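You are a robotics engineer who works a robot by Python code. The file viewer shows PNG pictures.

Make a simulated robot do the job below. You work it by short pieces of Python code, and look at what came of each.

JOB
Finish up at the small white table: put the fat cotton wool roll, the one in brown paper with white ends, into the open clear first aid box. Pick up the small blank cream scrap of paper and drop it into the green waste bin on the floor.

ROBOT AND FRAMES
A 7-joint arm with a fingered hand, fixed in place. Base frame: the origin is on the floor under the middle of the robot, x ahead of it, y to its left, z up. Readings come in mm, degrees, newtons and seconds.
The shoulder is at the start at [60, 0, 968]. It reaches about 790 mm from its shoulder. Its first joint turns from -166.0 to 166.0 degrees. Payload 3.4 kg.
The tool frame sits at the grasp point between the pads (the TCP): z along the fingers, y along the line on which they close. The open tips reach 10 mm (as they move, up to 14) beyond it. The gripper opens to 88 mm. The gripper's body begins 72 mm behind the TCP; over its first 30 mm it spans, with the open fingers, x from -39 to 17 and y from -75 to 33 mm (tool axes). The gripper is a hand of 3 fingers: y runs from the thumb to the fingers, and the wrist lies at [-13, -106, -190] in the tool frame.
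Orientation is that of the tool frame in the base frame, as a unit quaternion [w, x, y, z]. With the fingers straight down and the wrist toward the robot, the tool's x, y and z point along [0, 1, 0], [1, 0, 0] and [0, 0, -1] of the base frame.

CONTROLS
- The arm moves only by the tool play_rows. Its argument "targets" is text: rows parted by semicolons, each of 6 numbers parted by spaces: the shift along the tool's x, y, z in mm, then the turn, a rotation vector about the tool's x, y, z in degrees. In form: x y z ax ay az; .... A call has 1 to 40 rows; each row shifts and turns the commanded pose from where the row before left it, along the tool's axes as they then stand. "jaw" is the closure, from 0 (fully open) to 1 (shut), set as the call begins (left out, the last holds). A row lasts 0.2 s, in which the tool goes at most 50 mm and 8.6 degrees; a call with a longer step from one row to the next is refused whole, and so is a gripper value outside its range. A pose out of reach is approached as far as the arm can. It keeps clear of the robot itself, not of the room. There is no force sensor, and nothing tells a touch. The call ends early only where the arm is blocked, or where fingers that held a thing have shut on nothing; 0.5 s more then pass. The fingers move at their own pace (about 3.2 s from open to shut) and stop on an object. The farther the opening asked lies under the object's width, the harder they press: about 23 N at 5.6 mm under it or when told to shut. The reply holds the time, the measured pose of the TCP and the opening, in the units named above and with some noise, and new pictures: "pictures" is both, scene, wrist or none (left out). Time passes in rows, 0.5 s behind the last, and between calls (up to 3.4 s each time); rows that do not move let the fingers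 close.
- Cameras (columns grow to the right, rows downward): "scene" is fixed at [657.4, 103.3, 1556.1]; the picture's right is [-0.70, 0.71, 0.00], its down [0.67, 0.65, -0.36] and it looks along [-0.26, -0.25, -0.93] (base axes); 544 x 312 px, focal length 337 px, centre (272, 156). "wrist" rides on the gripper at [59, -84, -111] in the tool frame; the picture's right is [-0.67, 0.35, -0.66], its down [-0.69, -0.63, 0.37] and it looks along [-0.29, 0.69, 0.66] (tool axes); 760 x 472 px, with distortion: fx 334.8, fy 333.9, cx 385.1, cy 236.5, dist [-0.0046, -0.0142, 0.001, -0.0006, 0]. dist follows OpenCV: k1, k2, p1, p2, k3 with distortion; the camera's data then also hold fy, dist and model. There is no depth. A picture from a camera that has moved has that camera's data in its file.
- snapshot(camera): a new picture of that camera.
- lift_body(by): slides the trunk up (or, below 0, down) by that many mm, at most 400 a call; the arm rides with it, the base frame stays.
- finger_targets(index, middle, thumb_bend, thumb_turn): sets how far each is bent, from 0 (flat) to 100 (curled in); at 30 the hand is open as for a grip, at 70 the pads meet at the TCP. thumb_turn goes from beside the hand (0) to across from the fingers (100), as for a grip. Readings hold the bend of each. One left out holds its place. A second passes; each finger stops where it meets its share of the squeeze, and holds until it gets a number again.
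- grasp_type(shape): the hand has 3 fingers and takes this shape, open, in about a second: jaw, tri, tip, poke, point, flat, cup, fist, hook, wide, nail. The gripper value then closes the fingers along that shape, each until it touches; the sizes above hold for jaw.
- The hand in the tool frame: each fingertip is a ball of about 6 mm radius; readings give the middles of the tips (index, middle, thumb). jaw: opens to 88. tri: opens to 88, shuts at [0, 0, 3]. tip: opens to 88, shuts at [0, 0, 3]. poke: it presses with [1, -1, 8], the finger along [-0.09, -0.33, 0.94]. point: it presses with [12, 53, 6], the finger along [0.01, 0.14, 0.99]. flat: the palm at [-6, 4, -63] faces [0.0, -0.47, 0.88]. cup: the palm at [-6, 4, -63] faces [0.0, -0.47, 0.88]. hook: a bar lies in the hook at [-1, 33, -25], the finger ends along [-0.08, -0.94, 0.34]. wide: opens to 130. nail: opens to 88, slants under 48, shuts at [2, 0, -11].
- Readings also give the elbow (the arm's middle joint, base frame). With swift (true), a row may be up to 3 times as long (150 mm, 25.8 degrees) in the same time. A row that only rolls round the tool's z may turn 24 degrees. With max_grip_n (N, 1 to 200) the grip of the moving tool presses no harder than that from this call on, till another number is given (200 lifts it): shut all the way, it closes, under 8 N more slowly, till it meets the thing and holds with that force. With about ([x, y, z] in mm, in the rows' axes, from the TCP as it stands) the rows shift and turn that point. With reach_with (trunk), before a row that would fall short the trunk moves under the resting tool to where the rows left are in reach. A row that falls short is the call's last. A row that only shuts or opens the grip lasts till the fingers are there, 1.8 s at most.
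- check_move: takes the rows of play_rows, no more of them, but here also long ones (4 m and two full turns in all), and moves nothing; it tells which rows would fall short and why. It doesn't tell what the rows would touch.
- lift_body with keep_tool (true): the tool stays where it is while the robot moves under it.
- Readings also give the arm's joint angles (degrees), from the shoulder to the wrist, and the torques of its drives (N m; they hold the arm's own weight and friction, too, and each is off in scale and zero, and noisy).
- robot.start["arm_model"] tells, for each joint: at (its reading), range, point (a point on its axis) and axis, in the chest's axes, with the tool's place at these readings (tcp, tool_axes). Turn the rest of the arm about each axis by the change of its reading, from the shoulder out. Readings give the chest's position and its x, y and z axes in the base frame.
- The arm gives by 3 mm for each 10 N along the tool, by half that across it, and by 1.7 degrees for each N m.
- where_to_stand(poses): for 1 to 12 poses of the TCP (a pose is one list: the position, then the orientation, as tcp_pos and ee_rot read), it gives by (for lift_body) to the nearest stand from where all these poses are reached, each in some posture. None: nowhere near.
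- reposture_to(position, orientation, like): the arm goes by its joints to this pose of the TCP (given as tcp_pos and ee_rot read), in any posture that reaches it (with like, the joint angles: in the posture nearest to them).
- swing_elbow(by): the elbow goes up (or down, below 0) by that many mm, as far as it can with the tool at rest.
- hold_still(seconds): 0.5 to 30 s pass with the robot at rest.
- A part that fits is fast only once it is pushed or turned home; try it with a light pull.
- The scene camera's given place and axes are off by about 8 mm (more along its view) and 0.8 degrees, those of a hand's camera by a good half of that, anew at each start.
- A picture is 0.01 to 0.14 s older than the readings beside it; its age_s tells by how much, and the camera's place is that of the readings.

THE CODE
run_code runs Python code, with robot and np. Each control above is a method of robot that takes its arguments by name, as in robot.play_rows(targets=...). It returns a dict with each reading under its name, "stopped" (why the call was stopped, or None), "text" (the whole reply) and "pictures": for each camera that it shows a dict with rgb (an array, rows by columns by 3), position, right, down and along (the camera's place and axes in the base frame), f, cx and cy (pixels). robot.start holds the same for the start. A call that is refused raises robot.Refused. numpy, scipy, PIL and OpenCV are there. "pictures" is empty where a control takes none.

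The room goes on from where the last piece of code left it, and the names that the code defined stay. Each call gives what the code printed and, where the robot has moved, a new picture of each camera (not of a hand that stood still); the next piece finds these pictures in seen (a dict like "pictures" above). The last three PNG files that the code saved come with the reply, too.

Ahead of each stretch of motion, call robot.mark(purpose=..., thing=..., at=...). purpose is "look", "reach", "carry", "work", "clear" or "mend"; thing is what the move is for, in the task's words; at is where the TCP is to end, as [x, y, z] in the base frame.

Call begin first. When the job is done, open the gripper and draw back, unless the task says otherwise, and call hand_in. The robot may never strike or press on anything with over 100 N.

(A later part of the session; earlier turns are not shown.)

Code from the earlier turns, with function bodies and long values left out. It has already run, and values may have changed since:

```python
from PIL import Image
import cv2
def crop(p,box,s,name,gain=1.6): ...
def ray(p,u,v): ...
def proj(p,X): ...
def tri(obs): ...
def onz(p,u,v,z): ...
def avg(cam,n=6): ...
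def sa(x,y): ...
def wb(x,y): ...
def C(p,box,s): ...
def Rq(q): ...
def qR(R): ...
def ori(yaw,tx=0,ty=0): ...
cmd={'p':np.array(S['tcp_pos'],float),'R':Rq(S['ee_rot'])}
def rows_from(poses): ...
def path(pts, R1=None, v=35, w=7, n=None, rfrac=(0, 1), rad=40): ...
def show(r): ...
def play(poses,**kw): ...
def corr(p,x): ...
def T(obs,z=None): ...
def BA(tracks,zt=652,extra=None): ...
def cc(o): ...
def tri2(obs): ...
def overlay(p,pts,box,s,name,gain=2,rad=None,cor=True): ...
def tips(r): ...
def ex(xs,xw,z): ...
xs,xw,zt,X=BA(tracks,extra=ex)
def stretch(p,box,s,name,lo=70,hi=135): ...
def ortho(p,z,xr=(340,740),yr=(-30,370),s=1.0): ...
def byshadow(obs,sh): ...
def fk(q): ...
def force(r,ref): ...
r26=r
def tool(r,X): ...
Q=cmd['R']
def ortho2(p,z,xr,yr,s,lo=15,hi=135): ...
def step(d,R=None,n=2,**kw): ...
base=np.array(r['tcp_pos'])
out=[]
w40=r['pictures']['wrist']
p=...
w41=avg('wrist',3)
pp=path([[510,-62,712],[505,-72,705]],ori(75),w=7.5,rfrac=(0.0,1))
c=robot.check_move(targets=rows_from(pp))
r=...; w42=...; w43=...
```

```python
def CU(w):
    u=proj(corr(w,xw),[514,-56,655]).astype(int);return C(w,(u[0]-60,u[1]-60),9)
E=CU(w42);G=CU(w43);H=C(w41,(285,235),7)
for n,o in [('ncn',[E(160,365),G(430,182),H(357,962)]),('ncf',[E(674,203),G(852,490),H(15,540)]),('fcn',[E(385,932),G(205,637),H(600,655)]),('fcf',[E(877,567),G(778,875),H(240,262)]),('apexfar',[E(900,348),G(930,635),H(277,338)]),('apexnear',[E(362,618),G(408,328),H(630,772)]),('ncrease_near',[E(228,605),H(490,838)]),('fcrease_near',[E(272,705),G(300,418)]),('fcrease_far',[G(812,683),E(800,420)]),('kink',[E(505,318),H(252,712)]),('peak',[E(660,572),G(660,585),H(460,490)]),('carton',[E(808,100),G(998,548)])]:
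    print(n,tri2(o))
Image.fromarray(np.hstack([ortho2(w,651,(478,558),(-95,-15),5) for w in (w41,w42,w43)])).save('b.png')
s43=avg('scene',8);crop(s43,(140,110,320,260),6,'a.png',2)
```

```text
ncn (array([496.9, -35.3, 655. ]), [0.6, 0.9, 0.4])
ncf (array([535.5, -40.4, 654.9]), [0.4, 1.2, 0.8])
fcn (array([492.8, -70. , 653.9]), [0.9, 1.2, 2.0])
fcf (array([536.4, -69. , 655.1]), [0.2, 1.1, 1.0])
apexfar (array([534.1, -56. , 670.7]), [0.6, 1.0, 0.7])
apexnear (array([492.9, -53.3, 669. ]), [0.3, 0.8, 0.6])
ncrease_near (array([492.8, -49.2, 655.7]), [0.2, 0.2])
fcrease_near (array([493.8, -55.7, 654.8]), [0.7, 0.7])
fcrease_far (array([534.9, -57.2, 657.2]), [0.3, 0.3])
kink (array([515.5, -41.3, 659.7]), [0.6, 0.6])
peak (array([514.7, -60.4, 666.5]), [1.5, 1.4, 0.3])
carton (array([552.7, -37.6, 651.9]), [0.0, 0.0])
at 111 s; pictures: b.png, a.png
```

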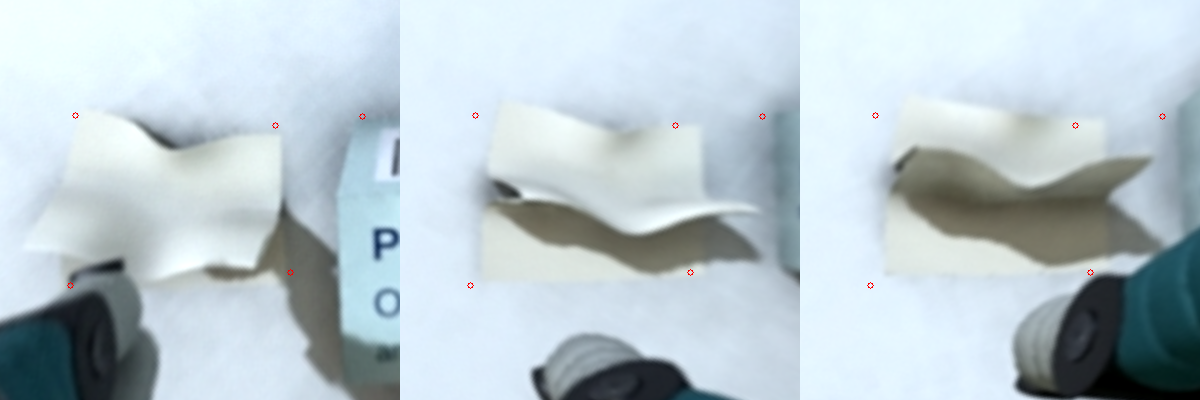

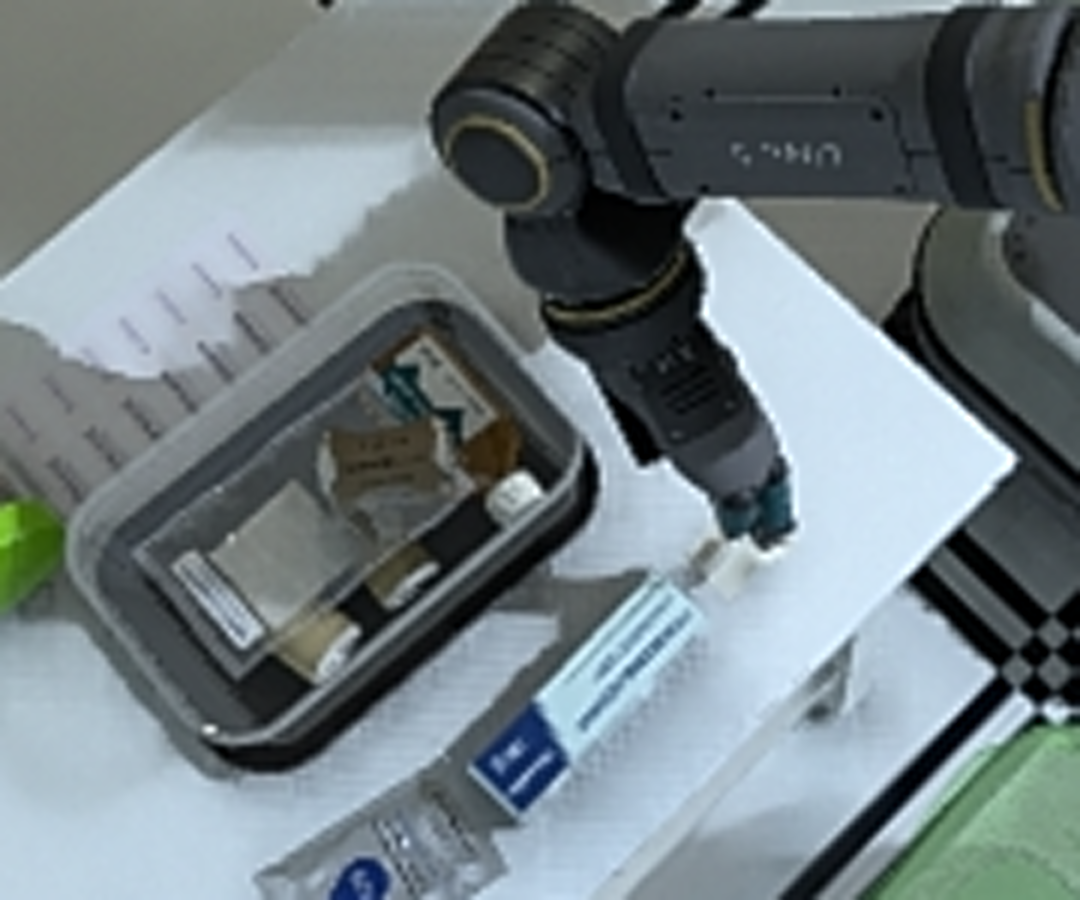

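```python
robot.mark(purpose='mend',thing='blank cream scrap of paper',at=[498.5,-53.5,658])
Q2=ori(86,-1)
r=play(path([[498.5,-53.5,690],[498.5,-53.5,666]],Q2,n=7,rad=12),jaw=0.86,max_grip_n=23,pictures='wrist');r44=r;w44=avg('wrist',4)
stretch(w44,(305,235,445,375),7,'a.png',15,135)
print([t.round(1) for t in tips(r44)])
```

```text
stopped None
t 112.9
tcp_pos [497.7, -54.6, 665.1]
ee_rot [0.0, 0.035, 0.999, 0.008]
opening 13.5
shape tip
bend [65.0, 93.0, 64.0, 100.0]
fingertips [[0.5, 11.1, 2.8], [-7.2, -3.1, -38.8], [0.1, -12.4, 2.1]]
joint angles [-16.7, 81.3, -59.1, 78.4, -83.8, -93.1, 33.7]
joint torques [0.35, -11.29, -4.75, -1.74, 0.16, -0.35, 0.06]
elbow [317.1, 46.2, 990.7]
chest position [1.6, 0.4, 967.5]
[array([498. , -43.4, 662.5]), array([504.6, -58.8, 703.8]), array([496.7, -66.9, 662.8])]
at 113 s; pictures: scene, wrist, a.png
```

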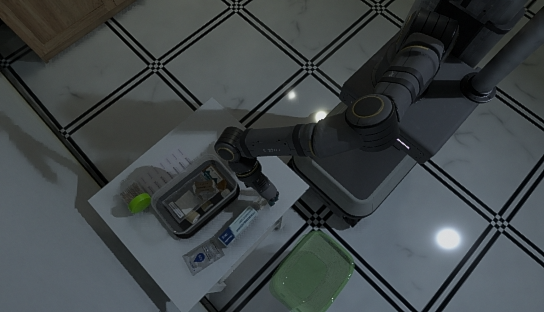

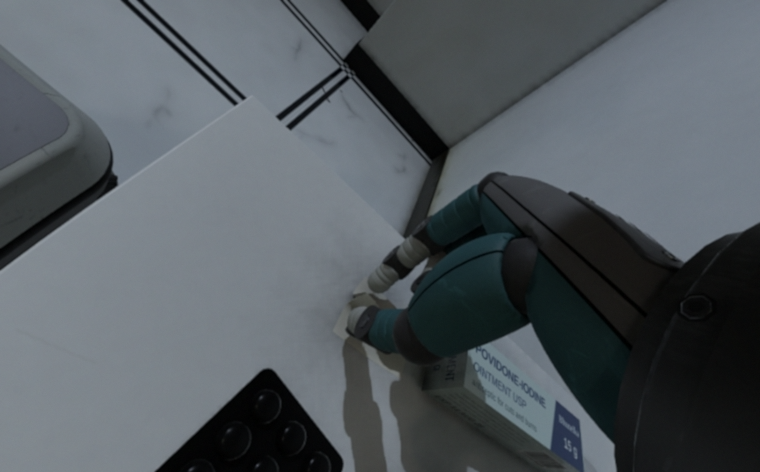

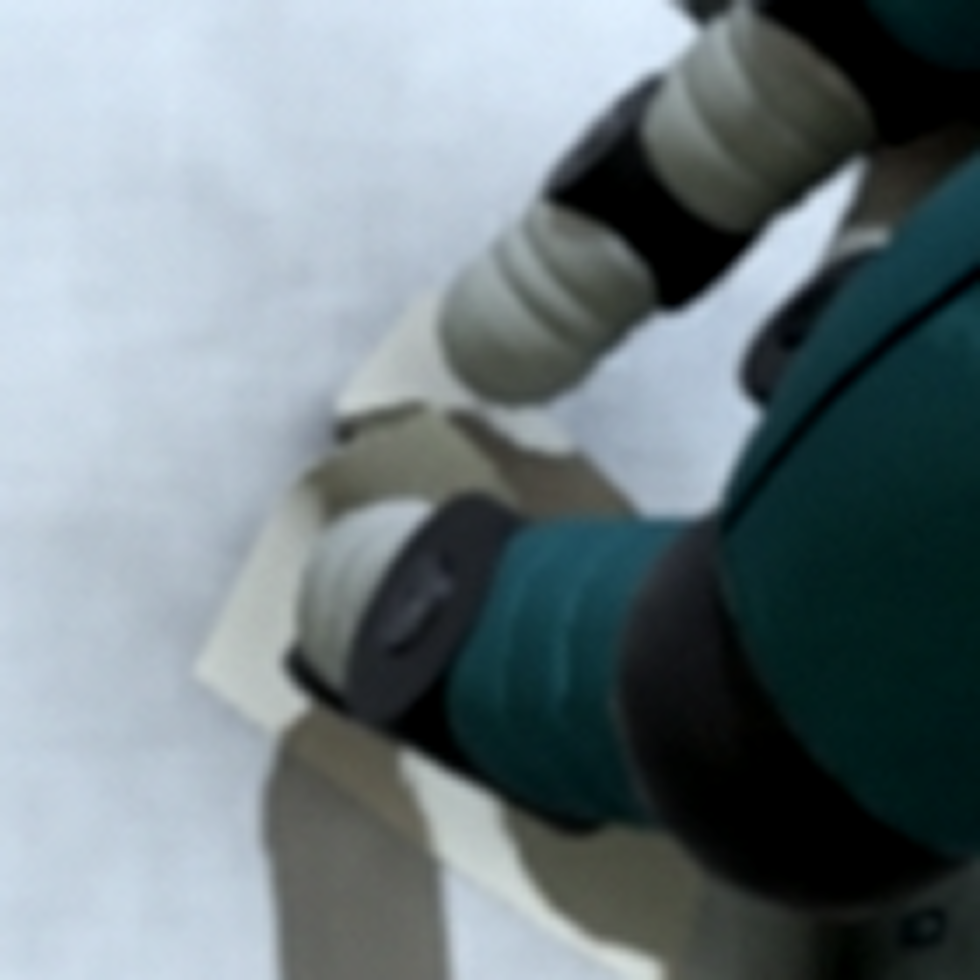

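```python
r=play(path([[499.5,-52.5,656]],n=4),pictures='wrist');w45=avg('wrist',3);print(force(r,[r44]))
r=play([(cmd['p'],Q2)]*3,jaw=0.66,pictures='wrist');w46=avg('wrist',3);print(force(r,[r44]))
stretch(w45,(305,235,445,375),7,'a.png',15,135)
stretch(w46,(305,235,445,375),7,'b.png',15,135)
```

```text
stopped None
t 113.8
tcp_pos [499.8, -53.0, 660.1]
ee_rot [0.001, 0.035, 0.999, 0.008]
opening 14.2
shape tip
bend [65.0, 93.0, 63.0, 100.0]
fingertips [[0.5, 11.1, 2.8], [-7.2, -3.1, -38.8], [0.1, -12.4, 2.1]]
joint angles [-16.4, 82.0, -58.5, 77.7, -83.4, -92.4, 33.8]
joint torques [-0.05, -7.55, -2.6, -1.07, -0.06, 0.47, -0.04]
elbow [318.6, 46.1, 987.4]
chest position [-1.0, 0.3, 968.6]
(array([-0.5, -1.1,  9.9]), array([ 0.09, -0.04,  0.1 ,  0.05,  0.09, -0.02, -0.02]))
stopped None
t 115.4
tcp_pos [499.8, -52.2, 659.9]
ee_rot [0.001, 0.034, 0.999, 0.008]
opening 25.8
shape tip
bend [57.0, 93.0, 60.0, 100.0]
fingertips [[0.4, 20.4, 2.8], [-6.9, -3.1, -40.0], [-0.2, -18.9, 2.6]]
joint angles [-16.5, 82.1, -58.4, 77.6, -83.3, -92.4, 33.8]
joint torques [0.73, -7.38, -3.56, 0.17, -0.49, 0.86, -0.05]
elbow [318.6, 46.1, 987.4]
chest position [-1.2, 0.5, 968.6]
(array([1.4, 1.2, 8.8]), array([-0.24, -0.18,  0.  ,  0.53,  0.18,  0.32, -0.07]))
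at 115 s; pictures: scene, wrist, a.png, b.png
```

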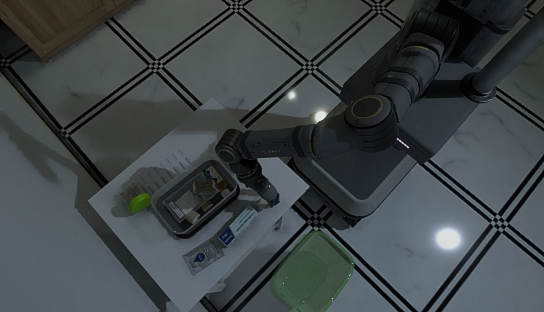

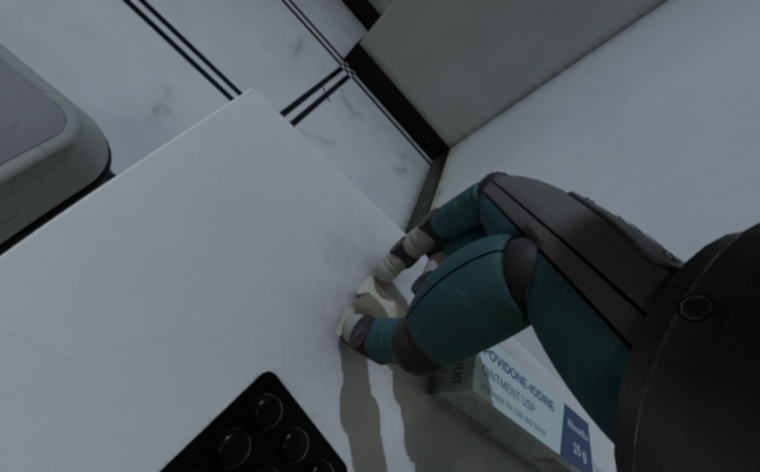

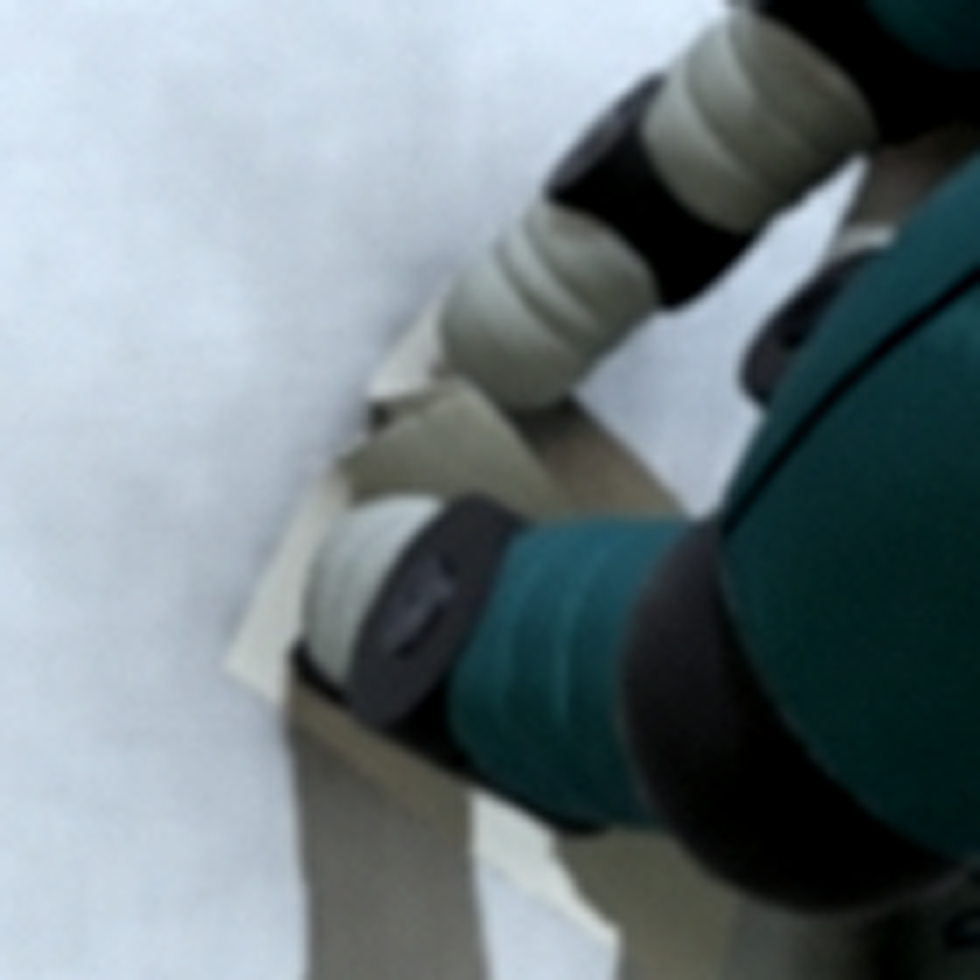

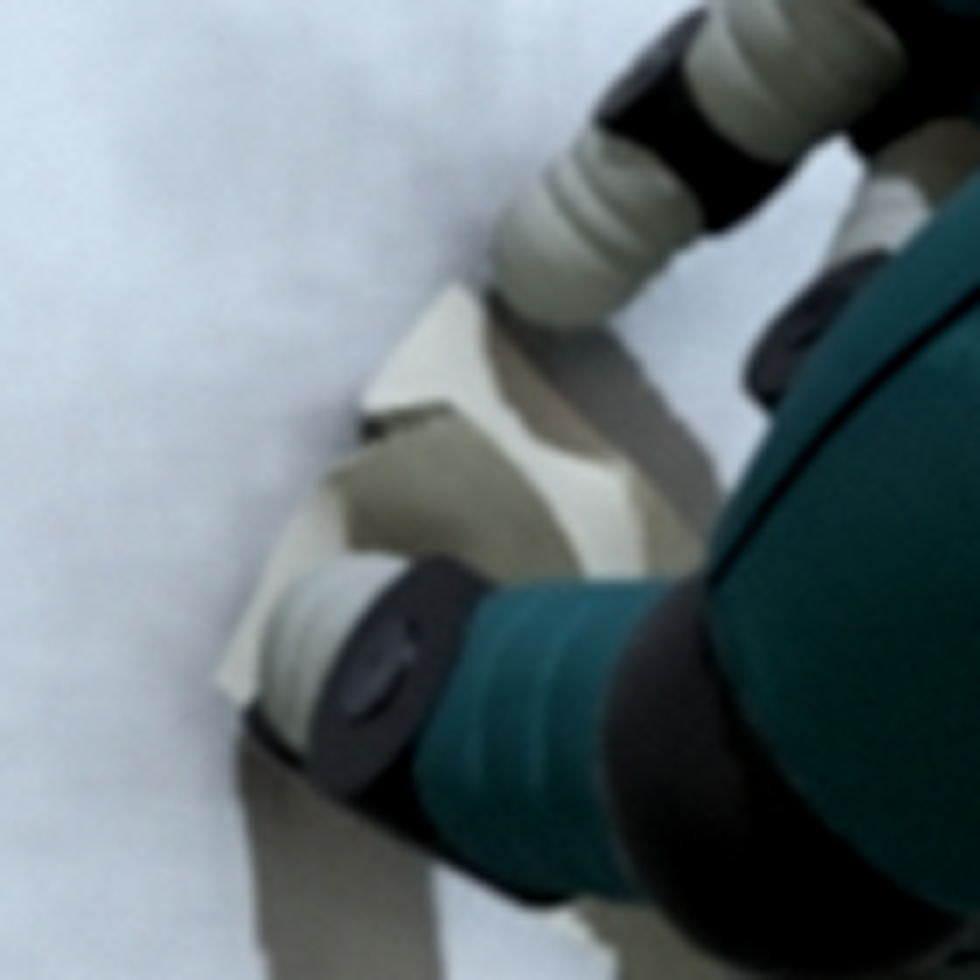

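```python
r26b=r26;r26=r44
r=play(path([[498,-52.5,665]],ori(86,0),n=3),jaw=0.84)
Q2=cmd['R']
r=play([(cmd['p'],Q2)]*7,jaw=1,max_grip_n=3,pictures='wrist');w47=avg('wrist',3);print(force(r,[r44]))
out=[w47]
for k in range(3):
    r,F=step([0,0,1.5],n=5);out.append(avg('wrist',2))
    if r['stopped'] or abs(F[2])>5: break
Image.fromarray(np.hstack([ortho2(w,653,(480,535),(-85,-20),6) for w in out])).save('b.png')
stretch(out[-1],(305,235,445,375),7,'a.png',15,135)
```

```text
stopped None
t 116.6
tcp_pos [498.1, -52.3, 663.5]
ee_rot [-0.003, 0.036, 0.999, -0.001]
opening 13.2
shape tip
bend [72.0, 94.0, 65.0, 100.0]
fingertips [[2.2, 4.6, 0.1], [-7.1, -3.0, -41.7], [1.2, -8.1, 0.9]]
joint angles [-17.3, 81.2, -59.1, 78.7, -84.2, -92.4, 34.1]
joint torques [-0.68, -12.15, -4.41, -2.18, 0.47, -0.83, 0.06]
elbow [314.8, 48.6, 987.5]
chest position [1.0, 0.8, 967.9]
stopped None
t 118.4
tcp_pos [498.5, -53.1, 665.9]
ee_rot [-0.002, 0.036, 0.999, -0.001]
opening 0.0
shape tip
bend [67.0, 96.0, 32.0, 100.0]
fingertips [[1.1, 4.1, 3.9], [-7.1, -3.0, -44.2], [-0.9, -7.6, 4.6]]
joint angles [-17.4, 81.0, -59.3, 78.9, -84.3, -92.4, 34.1]
joint torques [-0.82, -10.04, -2.84, -1.58, 0.27, -0.28, 0.02]
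elbow [313.7, 47.9, 992.7]
chest position [0.6, 0.8, 967.9]
(array([ 0.1, -2.8,  4.1]), array([ 0.05, -0.16,  0.18,  0.21,  0.05,  0.15, -0.05]))
119.4 None [498.  -52.5 666.5] [498.4, -53.3, 666.0] [66.0, 97.0, 32.0, 100.0] [[1.1, 4.1, 3.9], [-7.1, -3.0, -44.2], [-0.9, -7.6, 4.6]] [ 0.5 -2.9  2.5]
120.5 None [498.  -52.5 668. ] [498.5, -53.1, 666.1] [67.0, 97.0, 32.0, 100.0] [[1.1, 4.1, 3.9], [-7.1, -3.0, -44.2], [-0.9, -7.6, 4.6]] [ 0.8 -3.   1.4]
121.8 None [498.  -52.5 669.5] [499.0, -52.1, 667.1] [69.0, 97.0, 32.0, 100.0] [[1.2, 2.6, 3.2], [-7.1, -3.0, -44.2], [0.0, -8.1, 4.4]] [ 0.9 -2.  -5.1]
at 122 s; pictures: scene, wrist, b.png, a.png
```

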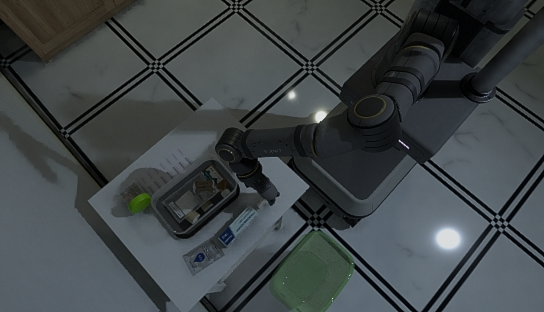

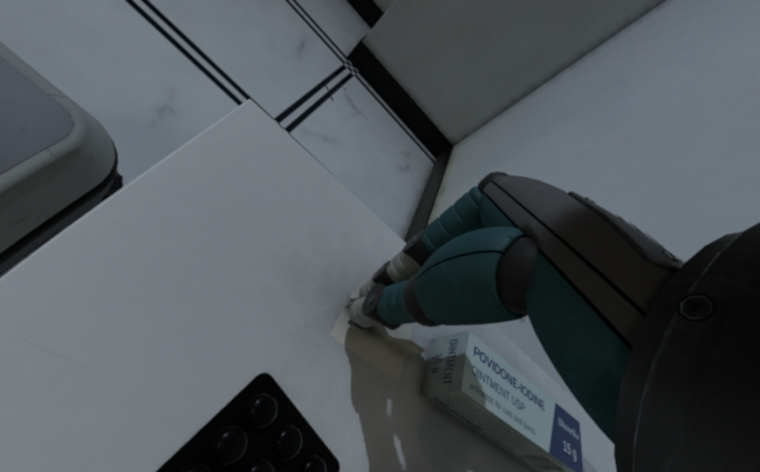

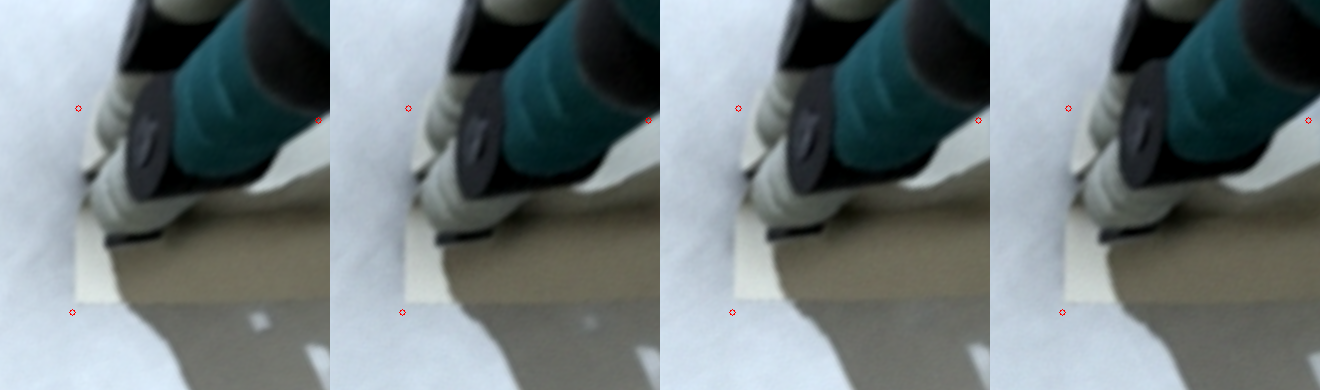

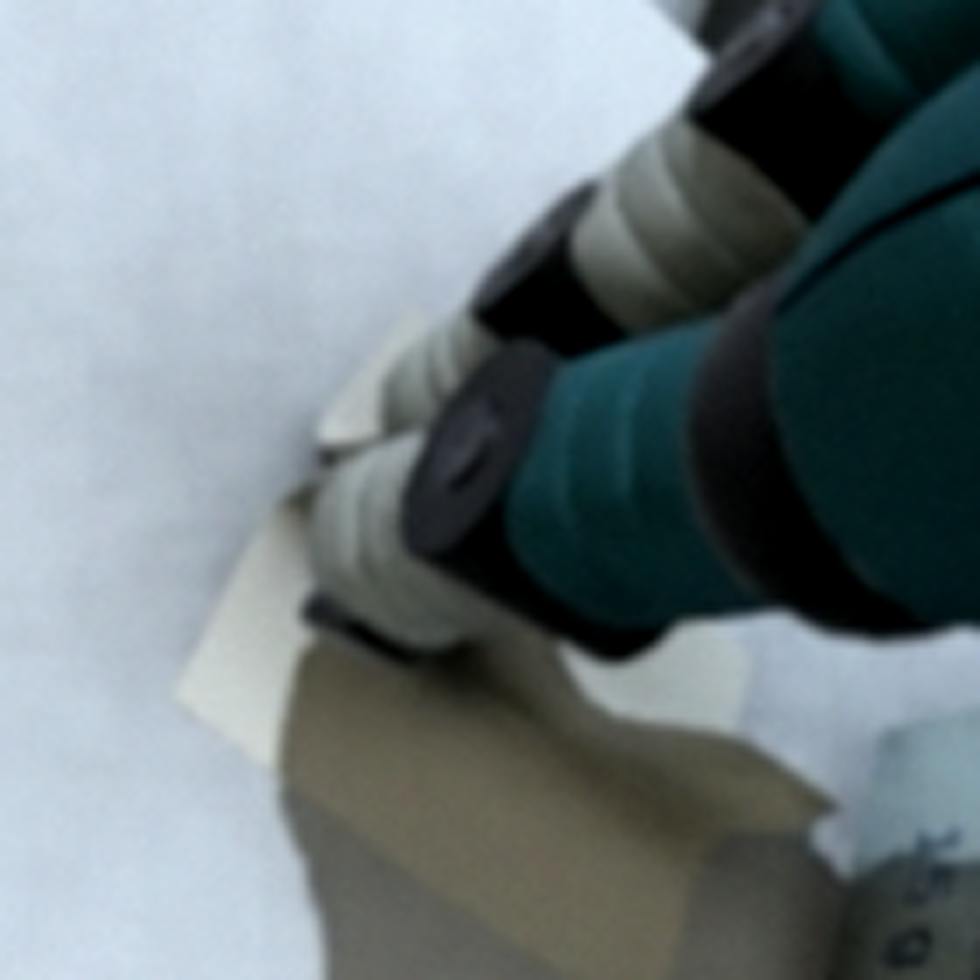

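```python
names=['w8','w9','w10','w11','w12','w13','w16','w17','w18','w19','w20','w21','w22','w23','w24','w25','w26','w27','w28','w29','w30','w31','w32','w33','w34','w35','w36','w37','w39','w41']
ims=[]
for n in names:
    im=ortho2(globals()[n],700,(545,645),(-235,-125),2.2,5,110).copy();cv2.putText(im,n,(5,20),0,.7,(255,0,255),2);ims.append(im)
Image.fromarray(np.vstack([np.hstack(ims[i:i+6]) for i in range(0,30,6)])).save('a.png')
ims=[]
for n in ['s8','s12','s17','s23','s36','s43']:
    c=np.clip(globals()[n]['rgb'][150:245,150:245]*2,0,255).astype(np.uint8);c=cv2.resize(c,None,fx=4.5,fy=4.5,interpolation=cv2.INTER_CUBIC);cv2.putText(c,n,(5,20),0,.7,(255,0,255),2);ims.append(c)
Image.fromarray(np.vstack([np.hstack(ims[i:i+3]) for i in (0,3)])).save('b.png')
```

```text
at 122 s; pictures: a.png, b.png
```

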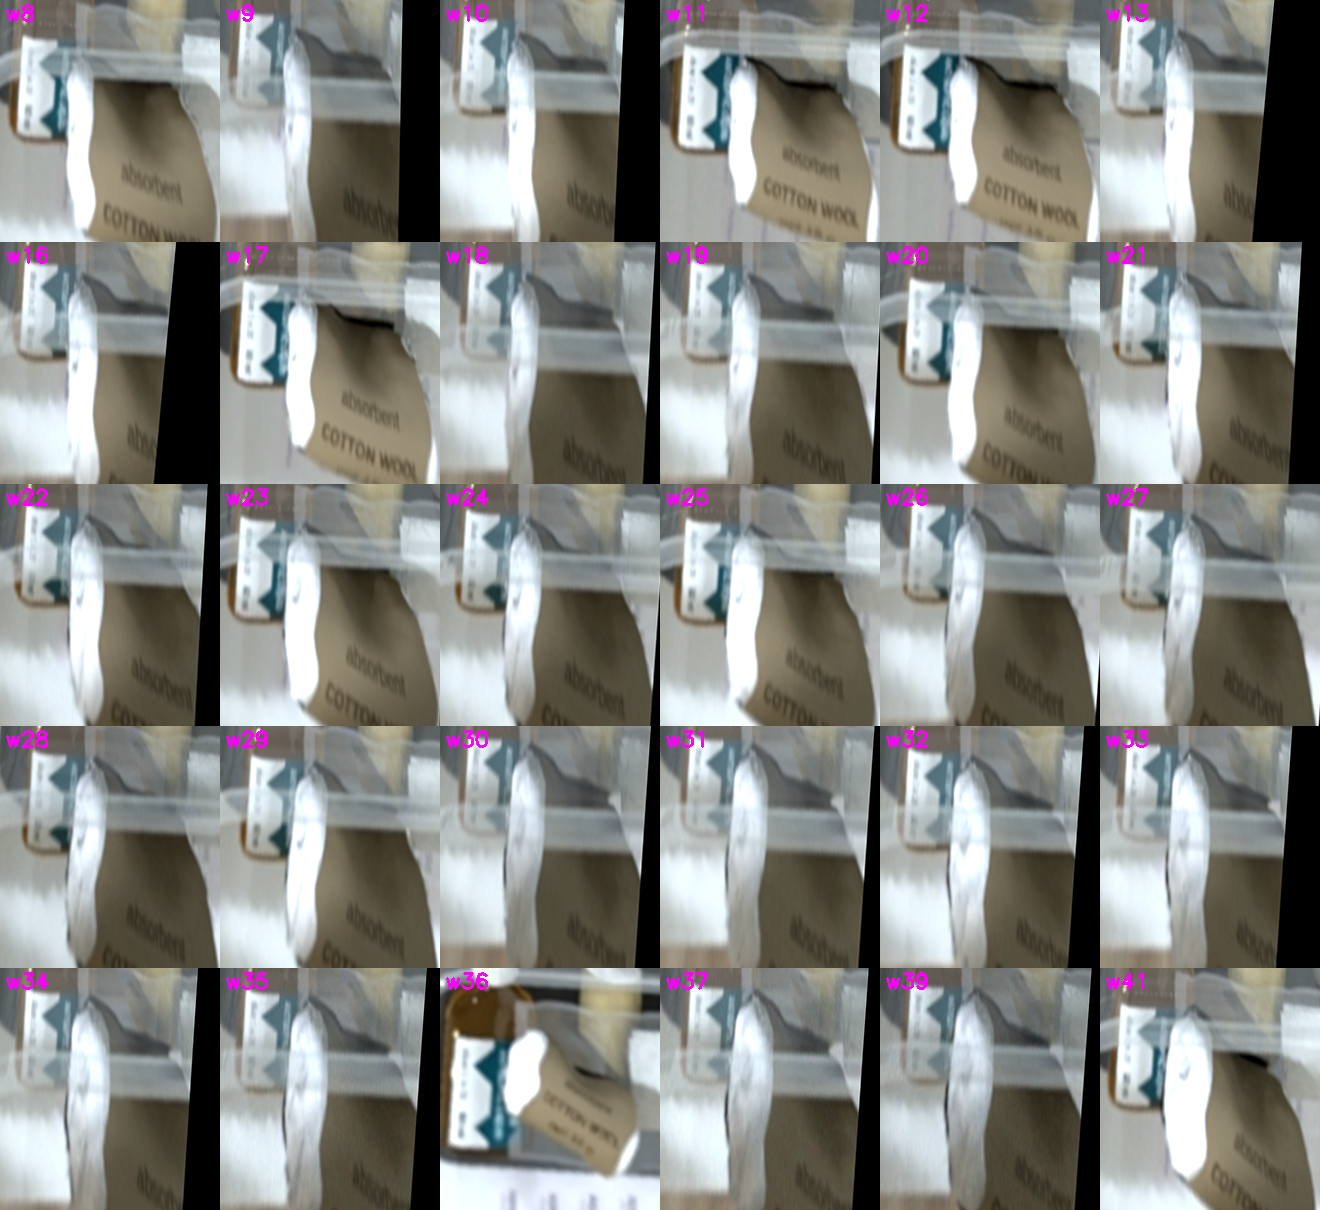

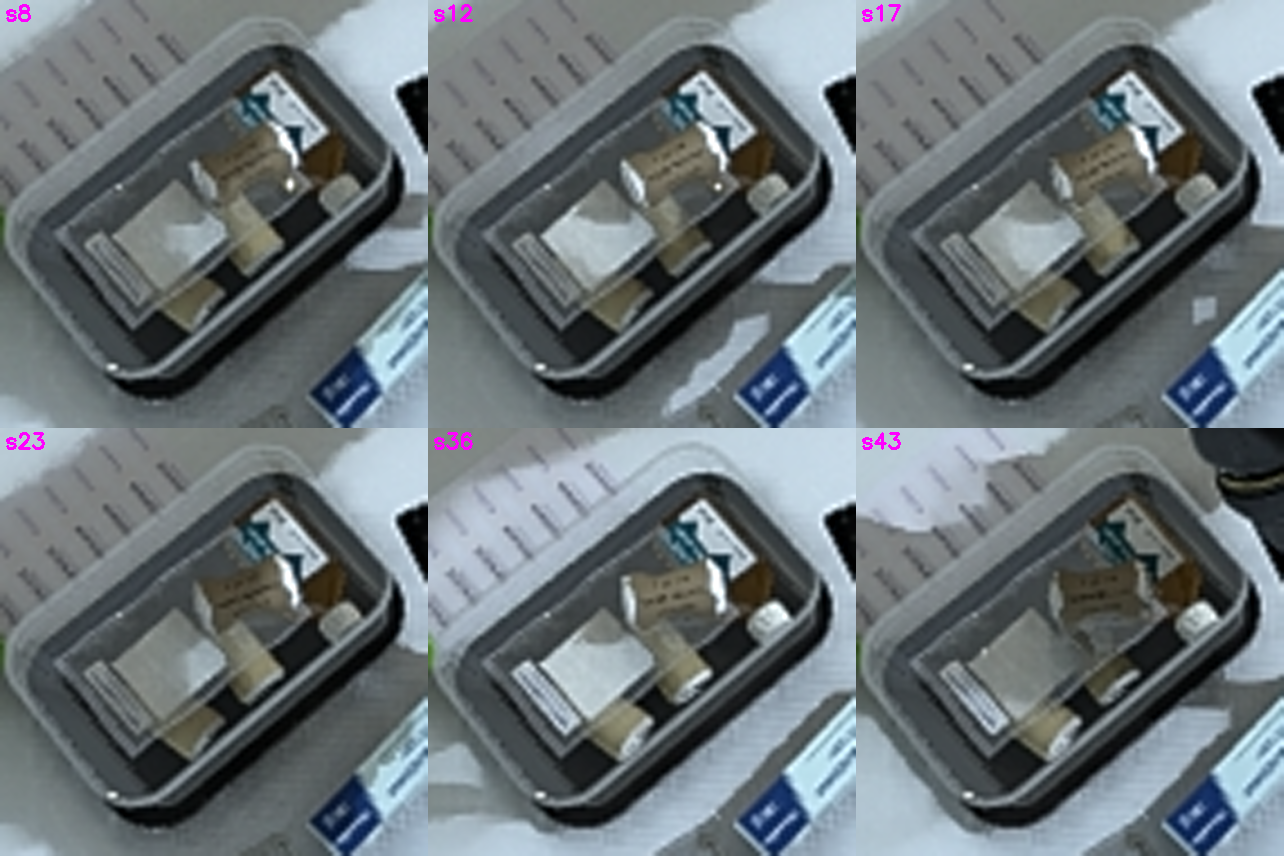

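```python
r,F=step([0,0,1.0],n=1,jaw=1,max_grip_n=7)
while r['t']<130.5:
    r=robot.hold_still(seconds=0.5);F=force(r,[r44])[0];print(r['t'],r['tcp_pos'],r['bend'],r['fingertips'][0],r['fingertips'][2],F)
    if F[2]>-2: break
w48=avg('wrist',3)
stretch(w48,(305,235,445,375),7,'a.png',15,135)
```

```text
122.5 None [498.  -52.5 670.5] [500.8, -54.1, 668.5] [69.0, 99.0, 32.0, 100.0] [[5.0, 3.6, 3.5], [-7.1, -2.4, -47.0], [1.0, -7.4, 4.1]] [ 5.2 -2.1 -7.6]
123.0 [500.9, -54.1, 668.6] [69.0, 100.0, 32.0, 100.0] [5.0, 3.6, 3.5] [1.9, -8.5, 3.8] [ 4.7 -2.7 -4.3]
123.5 [501.0, -54.2, 668.6] [69.0, 100.0, 32.0, 100.0] [5.0, 3.6, 3.5] [1.9, -8.5, 3.8] [ 4.7 -3.9 -5.2]
124.0 [500.8, -54.1, 668.7] [69.0, 100.0, 32.0, 100.0] [5.0, 3.6, 3.5] [0.8, -8.3, 3.4] [ 4.9 -2.6 -5.9]
124.6 [500.7, -54.1, 668.6] [69.0, 100.0, 32.0, 100.0] [5.0, 3.6, 3.5] [0.8, -8.3, 3.4] [ 4.6 -3.5 -5. ]
125.1 [500.7, -54.2, 668.7] [69.0, 100.0, 32.0, 100.0] [5.0, 3.6, 3.5] [0.7, -6.0, 3.3] [ 4.2 -2.4 -5. ]
125.6 [500.6, -54.3, 668.7] [69.0, 100.0, 32.0, 100.0] [5.0, 3.6, 3.5] [0.7, -6.0, 3.3] [ 5.8 -2.8 -7.3]
126.2 [500.5, -54.3, 668.7] [69.0, 100.0, 32.0, 100.0] [5.0, 3.6, 3.5] [0.7, -6.0, 3.3] [ 4.8 -2.7 -6.7]
126.7 [499.0, -53.4, 667.9] [69.0, 100.0, 32.0, 100.0] [5.0, 3.6, 3.5] [0.7, -6.0, 3.3] [ 3.6 -2.  -7.3]
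127.2 [499.0, -53.5, 667.9] [69.0, 100.0, 32.0, 100.0] [5.0, 3.6, 3.5] [0.7, -6.0, 3.3] [ 3.2 -2.1 -6.2]
127.8 [499.0, -53.5, 667.9] [69.0, 100.0, 32.0, 100.0] [5.0, 3.6, 3.5] [0.7, -6.0, 3.3] [ 2.7 -2.  -5.5]
128.3 [499.0, -53.5, 667.9] [69.0, 100.0, 32.0, 100.0] [5.0, 3.6, 3.5] [0.7, -6.0, 3.3] [ 2.9 -2.2 -5.3]
128.8 [499.1, -53.5, 667.9] [69.0, 100.0, 32.0, 100.0] [5.0, 3.6, 3.5] [0.7, -6.0, 3.3] [ 2.8 -3.5 -2.7]
129.4 [499.0, -53.6, 668.0] [69.0, 100.0, 32.0, 100.0] [5.0, 3.6, 3.5] [0.7, -6.0, 3.3] [ 3.8 -3.  -7.4]
129.9 [499.0, -53.6, 668.0] [69.0, 100.0, 32.0, 100.0] [5.0, 3.6, 3.5] [0.7, -6.0, 3.3] [ 3.8 -3.4 -6.5]
130.4 [498.9, -53.6, 668.0] [69.0, 100.0, 32.0, 100.0] [5.0, 3.6, 3.5] [0.7, -6.0, 3.3] [ 2.7 -3.3 -3.2]
131.0 [499.0, -53.7, 668.1] [69.0, 100.0, 32.0, 100.0] [5.0, 3.6, 3.5] [0.7, -6.0, 3.3] [ 3.6 -2.2 -7.3]
at 131 s; pictures: scene, wrist, a.png
```

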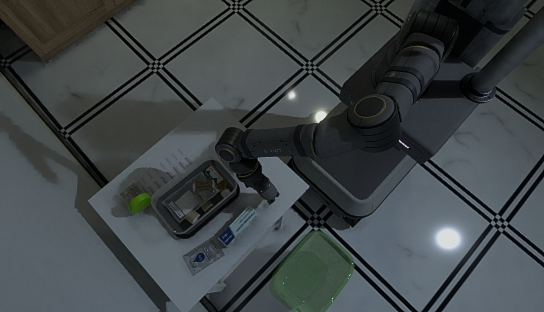

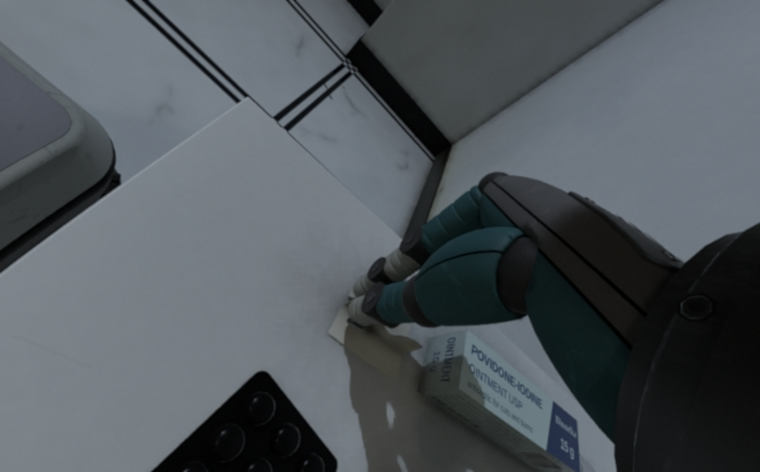

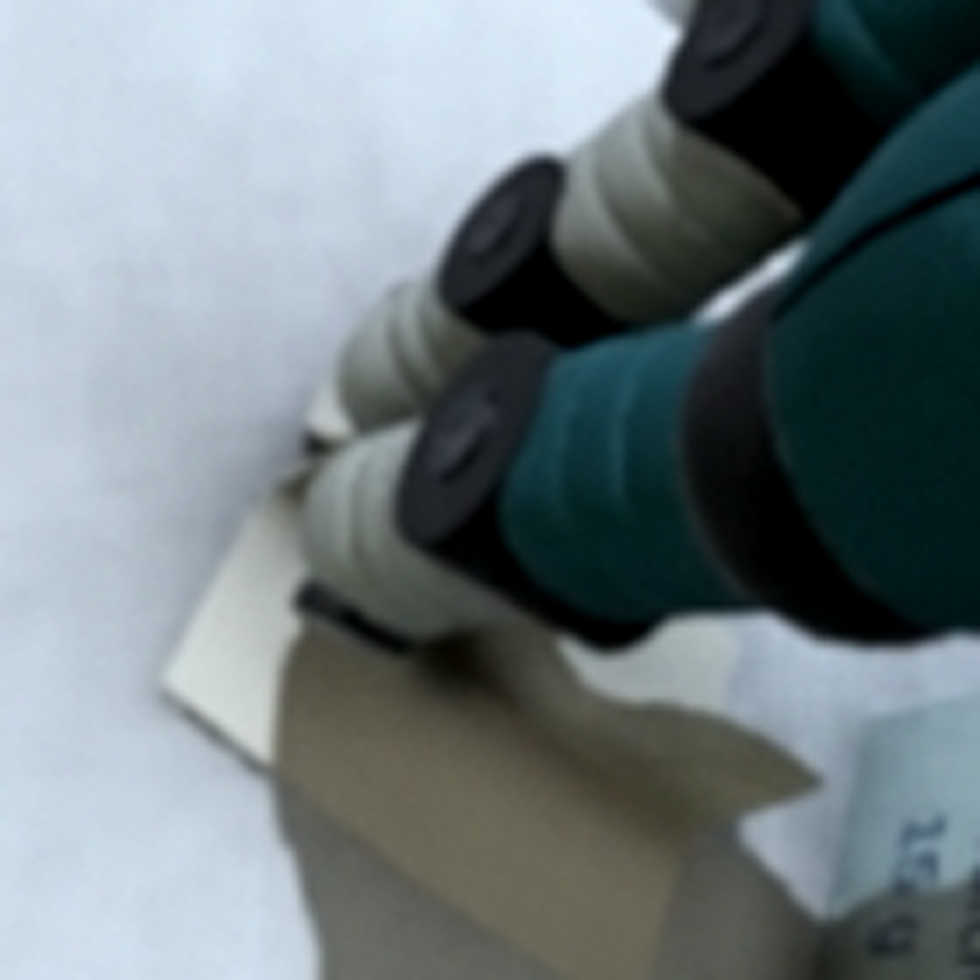

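```python
out=[w48]
r,F=step([0,0,0.01],n=2,jaw=1,max_grip_n=18)
for k in range(3):
    r,F=step([0.5,-0.5,3],n=3);out.append(avg('wrist',2))
    if r['stopped'] or np.linalg.norm(F)>22 or F[2]>-2: break
ims=[]
for w in out:
    stretch(w,(305,255,445,385),4,'t.png',15,135);ims.append(np.array(Image.open('t.png')))
while len(ims)<4: ims.append(ims[0]*0)
Image.fromarray(np.vstack([np.hstack(ims[:2]),np.hstack(ims[2:4])])).save('a.png')
import os;os.remove('t.png')
```

```text
131.7 None [498.  -52.5 670.5] [498.3, -53.5, 667.4] [69.0, 100.0, 32.0, 100.0] [[1.8, 2.7, 2.9], [-6.7, -1.8, -49.7], [-0.2, -7.1, 4.1]] [-2.  -5.7 -1.5]
132.6 None [498.5 -53.  673.5] [498.5, -53.8, 668.7] [70.0, 100.0, 32.0, 100.0] [[1.7, 2.3, 3.3], [-6.7, -1.8, -49.7], [-0.2, -7.1, 4.1]] [-2.  -0.6 -6.1]
133.3 None [499.  -53.5 676.5] [499.1, -52.7, 669.5] [70.0, 100.0, 24.0, 100.0] [[1.7, 1.4, 3.4], [-6.7, -1.8, -49.7], [0.3, -8.0, 3.8]] [  1.9  -1.  -13.8]
134.5 None [499.5 -54.  679.5] [500.7, -54.1, 678.4] [71.0, 98.0, 70.0, 100.0] [[1.7, 1.4, 3.4], [-6.7, -3.4, -45.5], [-4.4, -3.4, 3.0]] [ 0.8 -0.2 -0.8]
at 135 s; pictures: scene, wrist, a.png
```

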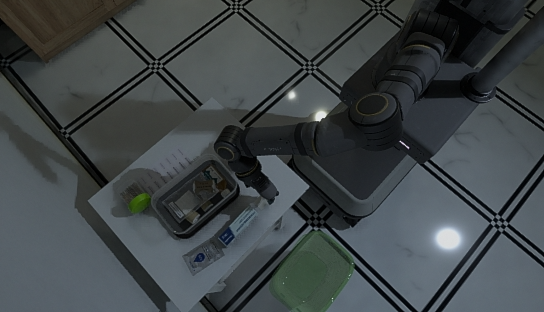

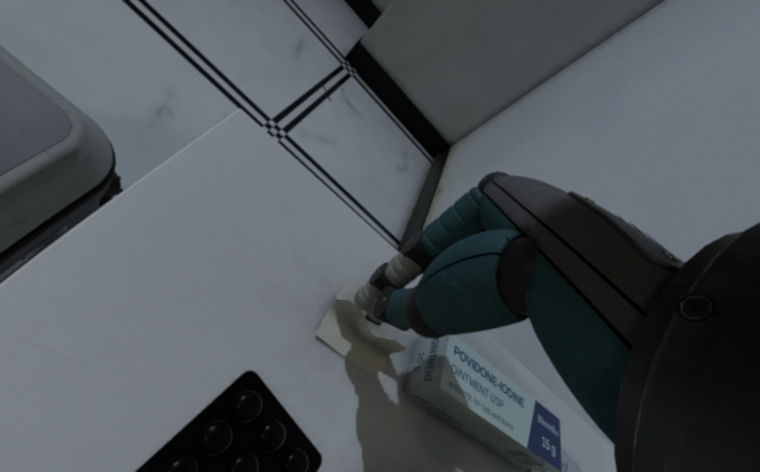

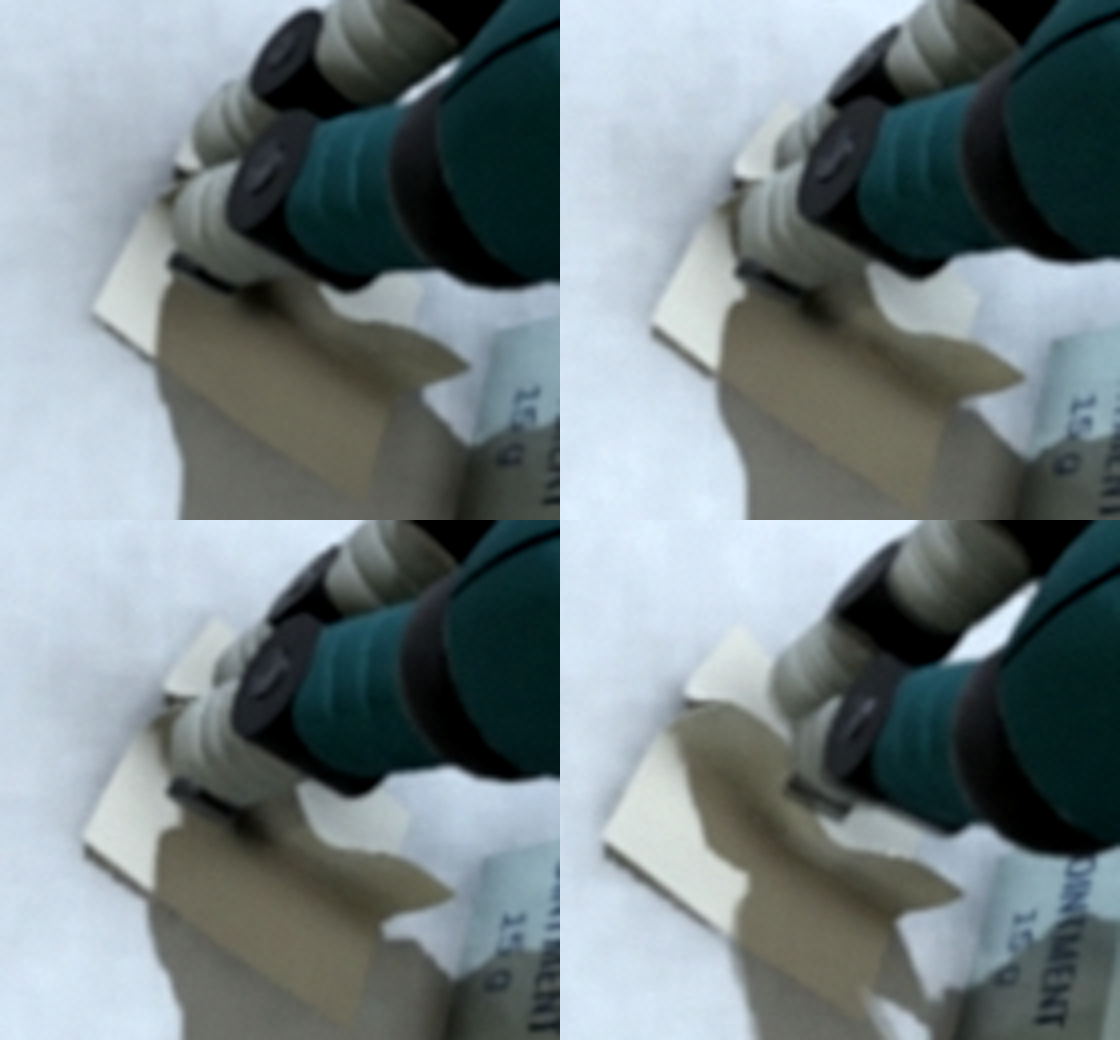

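```python
r=play([(np.array([501,-53.5,679]),Q2)]*2,jaw=0.82,max_grip_n=20)
ft=r['fingertips'];assert ft[0][1]>10 and ft[2][1]<-10
r=play(path([[500.5,-53.5,662.5]],n=3),pictures='wrist');w49=r['pictures']['wrist'];print(force(r,[r44]))
r=play([(cmd['p'],Q2)],jaw=1,pictures='wrist');print(force(r,[r44]))
out=[r['pictures']['wrist']]
r,F=step([0,0,8],n=4)
for k in range(9):
    r=robot.hold_still(seconds=1);F=force(r,[r44])[0];print(r['t'],r['tcp_pos'],r['bend'],r['fingertips'][0],r['fingertips'][2],F)
    if k%3==2: out.append(avg('wrist',2))
    if F[2]>-3: out.append(avg('wrist',2));break
def mont(out,box=(305,255,445,385),name='a.png'):
    ims=[]
    for w in out[-4:]:
        x0,y0,x1,y1=box
        c=np.clip((w['rgb'][y0:y1,x0:x1].astype(np.float32)-15)/120*255,0,255).astype(np.uint8);ims.append(cv2.resize(c,None,fx=4,fy=4,interpolation=cv2.INTER_CUBIC))
    while len(ims)<4: ims.append(ims[0]*0)
    Image.fromarray(np.vstack([np.hstack(ims[:2]),np.hstack(ims[2:4])])).save(name)
mont(out)
```

```text
stopped None
t 136.4
tcp_pos [502.2, -54.0, 677.3]
ee_rot [-0.001, 0.036, 0.999, -0.002]
opening 16.3
shape tip
bend [61.0, 93.0, 62.0, 100.0]
fingertips [[1.7, 15.4, 3.1], [-7.1, -2.5, -39.4], [-1.4, -16.1, 2.2]]
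joint angles [-17.5, 79.7, -59.9, 78.9, -85.1, -93.1, 35.1]
joint torques [0.03, -11.65, -4.85, -1.42, 0.21, -0.36, 0.04]
elbow [315.2, 51.1, 1000.0]
chest position [0.5, 0.7, 968.2]
stopped None
t 137.5
tcp_pos [500.9, -52.8, 661.6]
ee_rot [-0.001, 0.036, 0.999, -0.002]
opening 18.8
shape tip
bend [63.0, 93.0, 62.0, 100.0]
fingertips [[0.3, 13.9, 2.5], [-7.4, -3.2, -38.9], [0.3, -15.2, 1.6]]
joint angles [-16.8, 81.4, -58.6, 77.7, -84.3, -91.8, 34.5]
joint torques [0.19, -11.29, -4.72, -1.28, 0.28, -0.3, -0.01]
elbow [316.1, 45.3, 991.8]
chest position [0.5, 0.7, 968.2]
(array([ 0.6, -0.1, -0.2]), array([-0.14, -0.08, -0.02,  0.35,  0.21,  0.15, -0.09]))
stopped None
t 139.7
tcp_pos [501.5, -54.4, 663.0]
ee_rot [-0.001, 0.037, 0.999, -0.001]
opening 0.2
shape tip
bend [68.0, 98.0, 70.0, 100.0]
fingertips [[1.3, 4.5, 3.7], [-7.4, -3.4, -44.9], [-0.1, -5.8, 4.2]]
joint angles [-16.7, 81.3, -58.7, 77.9, -84.3, -91.9, 34.5]
joint torques [-1.43, -10.03, -2.59, -2.34, 0.59, -0.37, -0.05]
elbow [315.5, 47.4, 992.8]
chest position [0.1, 0.8, 969.0]
(array([-1.6, -3.9,  5.1]), array([ 0.02,  0.01,  0.  , -0.03,  0.  , -0.04, -0.07]))
140.7 None [500.5 -53.5 670.5] [501.3, -54.4, 663.7] [67.0, 100.0, 70.0, 100.0] [[1.3, 4.5, 3.7], [-7.4, -2.3, -49.4], [-0.2, -4.9, 3.9]] [ -0.5  -2.3 -13.2]
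141.7 [501.4, -54.5, 663.8] [67.0, 100.0, 70.0, 100.0] [1.3, 4.5, 3.7] [-0.2, -4.9, 3.9] [ -0.5  -2.2 -12.6]
142.8 [501.4, -54.5, 663.9] [67.0, 100.0, 70.0, 100.0] [1.3, 4.5, 3.7] [-0.2, -4.9, 3.9] [ -0.9  -1.6 -11.8]
143.9 [501.5, -54.4, 663.9] [67.0, 100.0, 70.0, 100.0] [1.3, 4.5, 3.7] [-0.2, -4.9, 3.9] [  0.1  -2.3 -12.7]
144.9 [501.5, -54.4, 664.1] [67.0, 100.0, 70.0, 100.0] [1.3, 4.5, 3.7] [-0.2, -4.9, 3.9] [ -0.3  -2.3 -11.9]
145.9 [501.4, -54.3, 665.1] [69.0, 100.0, 70.0, 100.0] [1.0, 4.8, 4.0] [-0.5, -6.9, 3.9] [-0.8 -1.5 -7.8]
146.9 [500.4, -54.9, 665.0] [70.0, 100.0, 70.0, 100.0] [0.4, 2.7, 3.3] [-0.5, -6.9, 3.9] [ 0.8 -2.3 -7.2]
147.9 [500.3, -54.8, 665.5] [70.0, 100.0, 70.0, 100.0] [0.4, 2.7, 3.3] [-0.6, -6.7, 3.4] [-0.9 -1.3 -3.4]
148.9 [500.3, -53.6, 666.6] [70.0, 100.0, 70.0, 100.0] [0.4, 2.7, 3.3] [-0.6, -6.7, 3.4] [ 0.9 -1.5 -3.7]
149.9 [500.4, -53.6, 666.7] [70.0, 100.0, 70.0, 100.0] [0.4, 2.7, 3.3] [-0.6, -6.7, 3.4] [ 2.4 -1.7 -4.5]
at 150 s; pictures: scene, wrist, a.png
```

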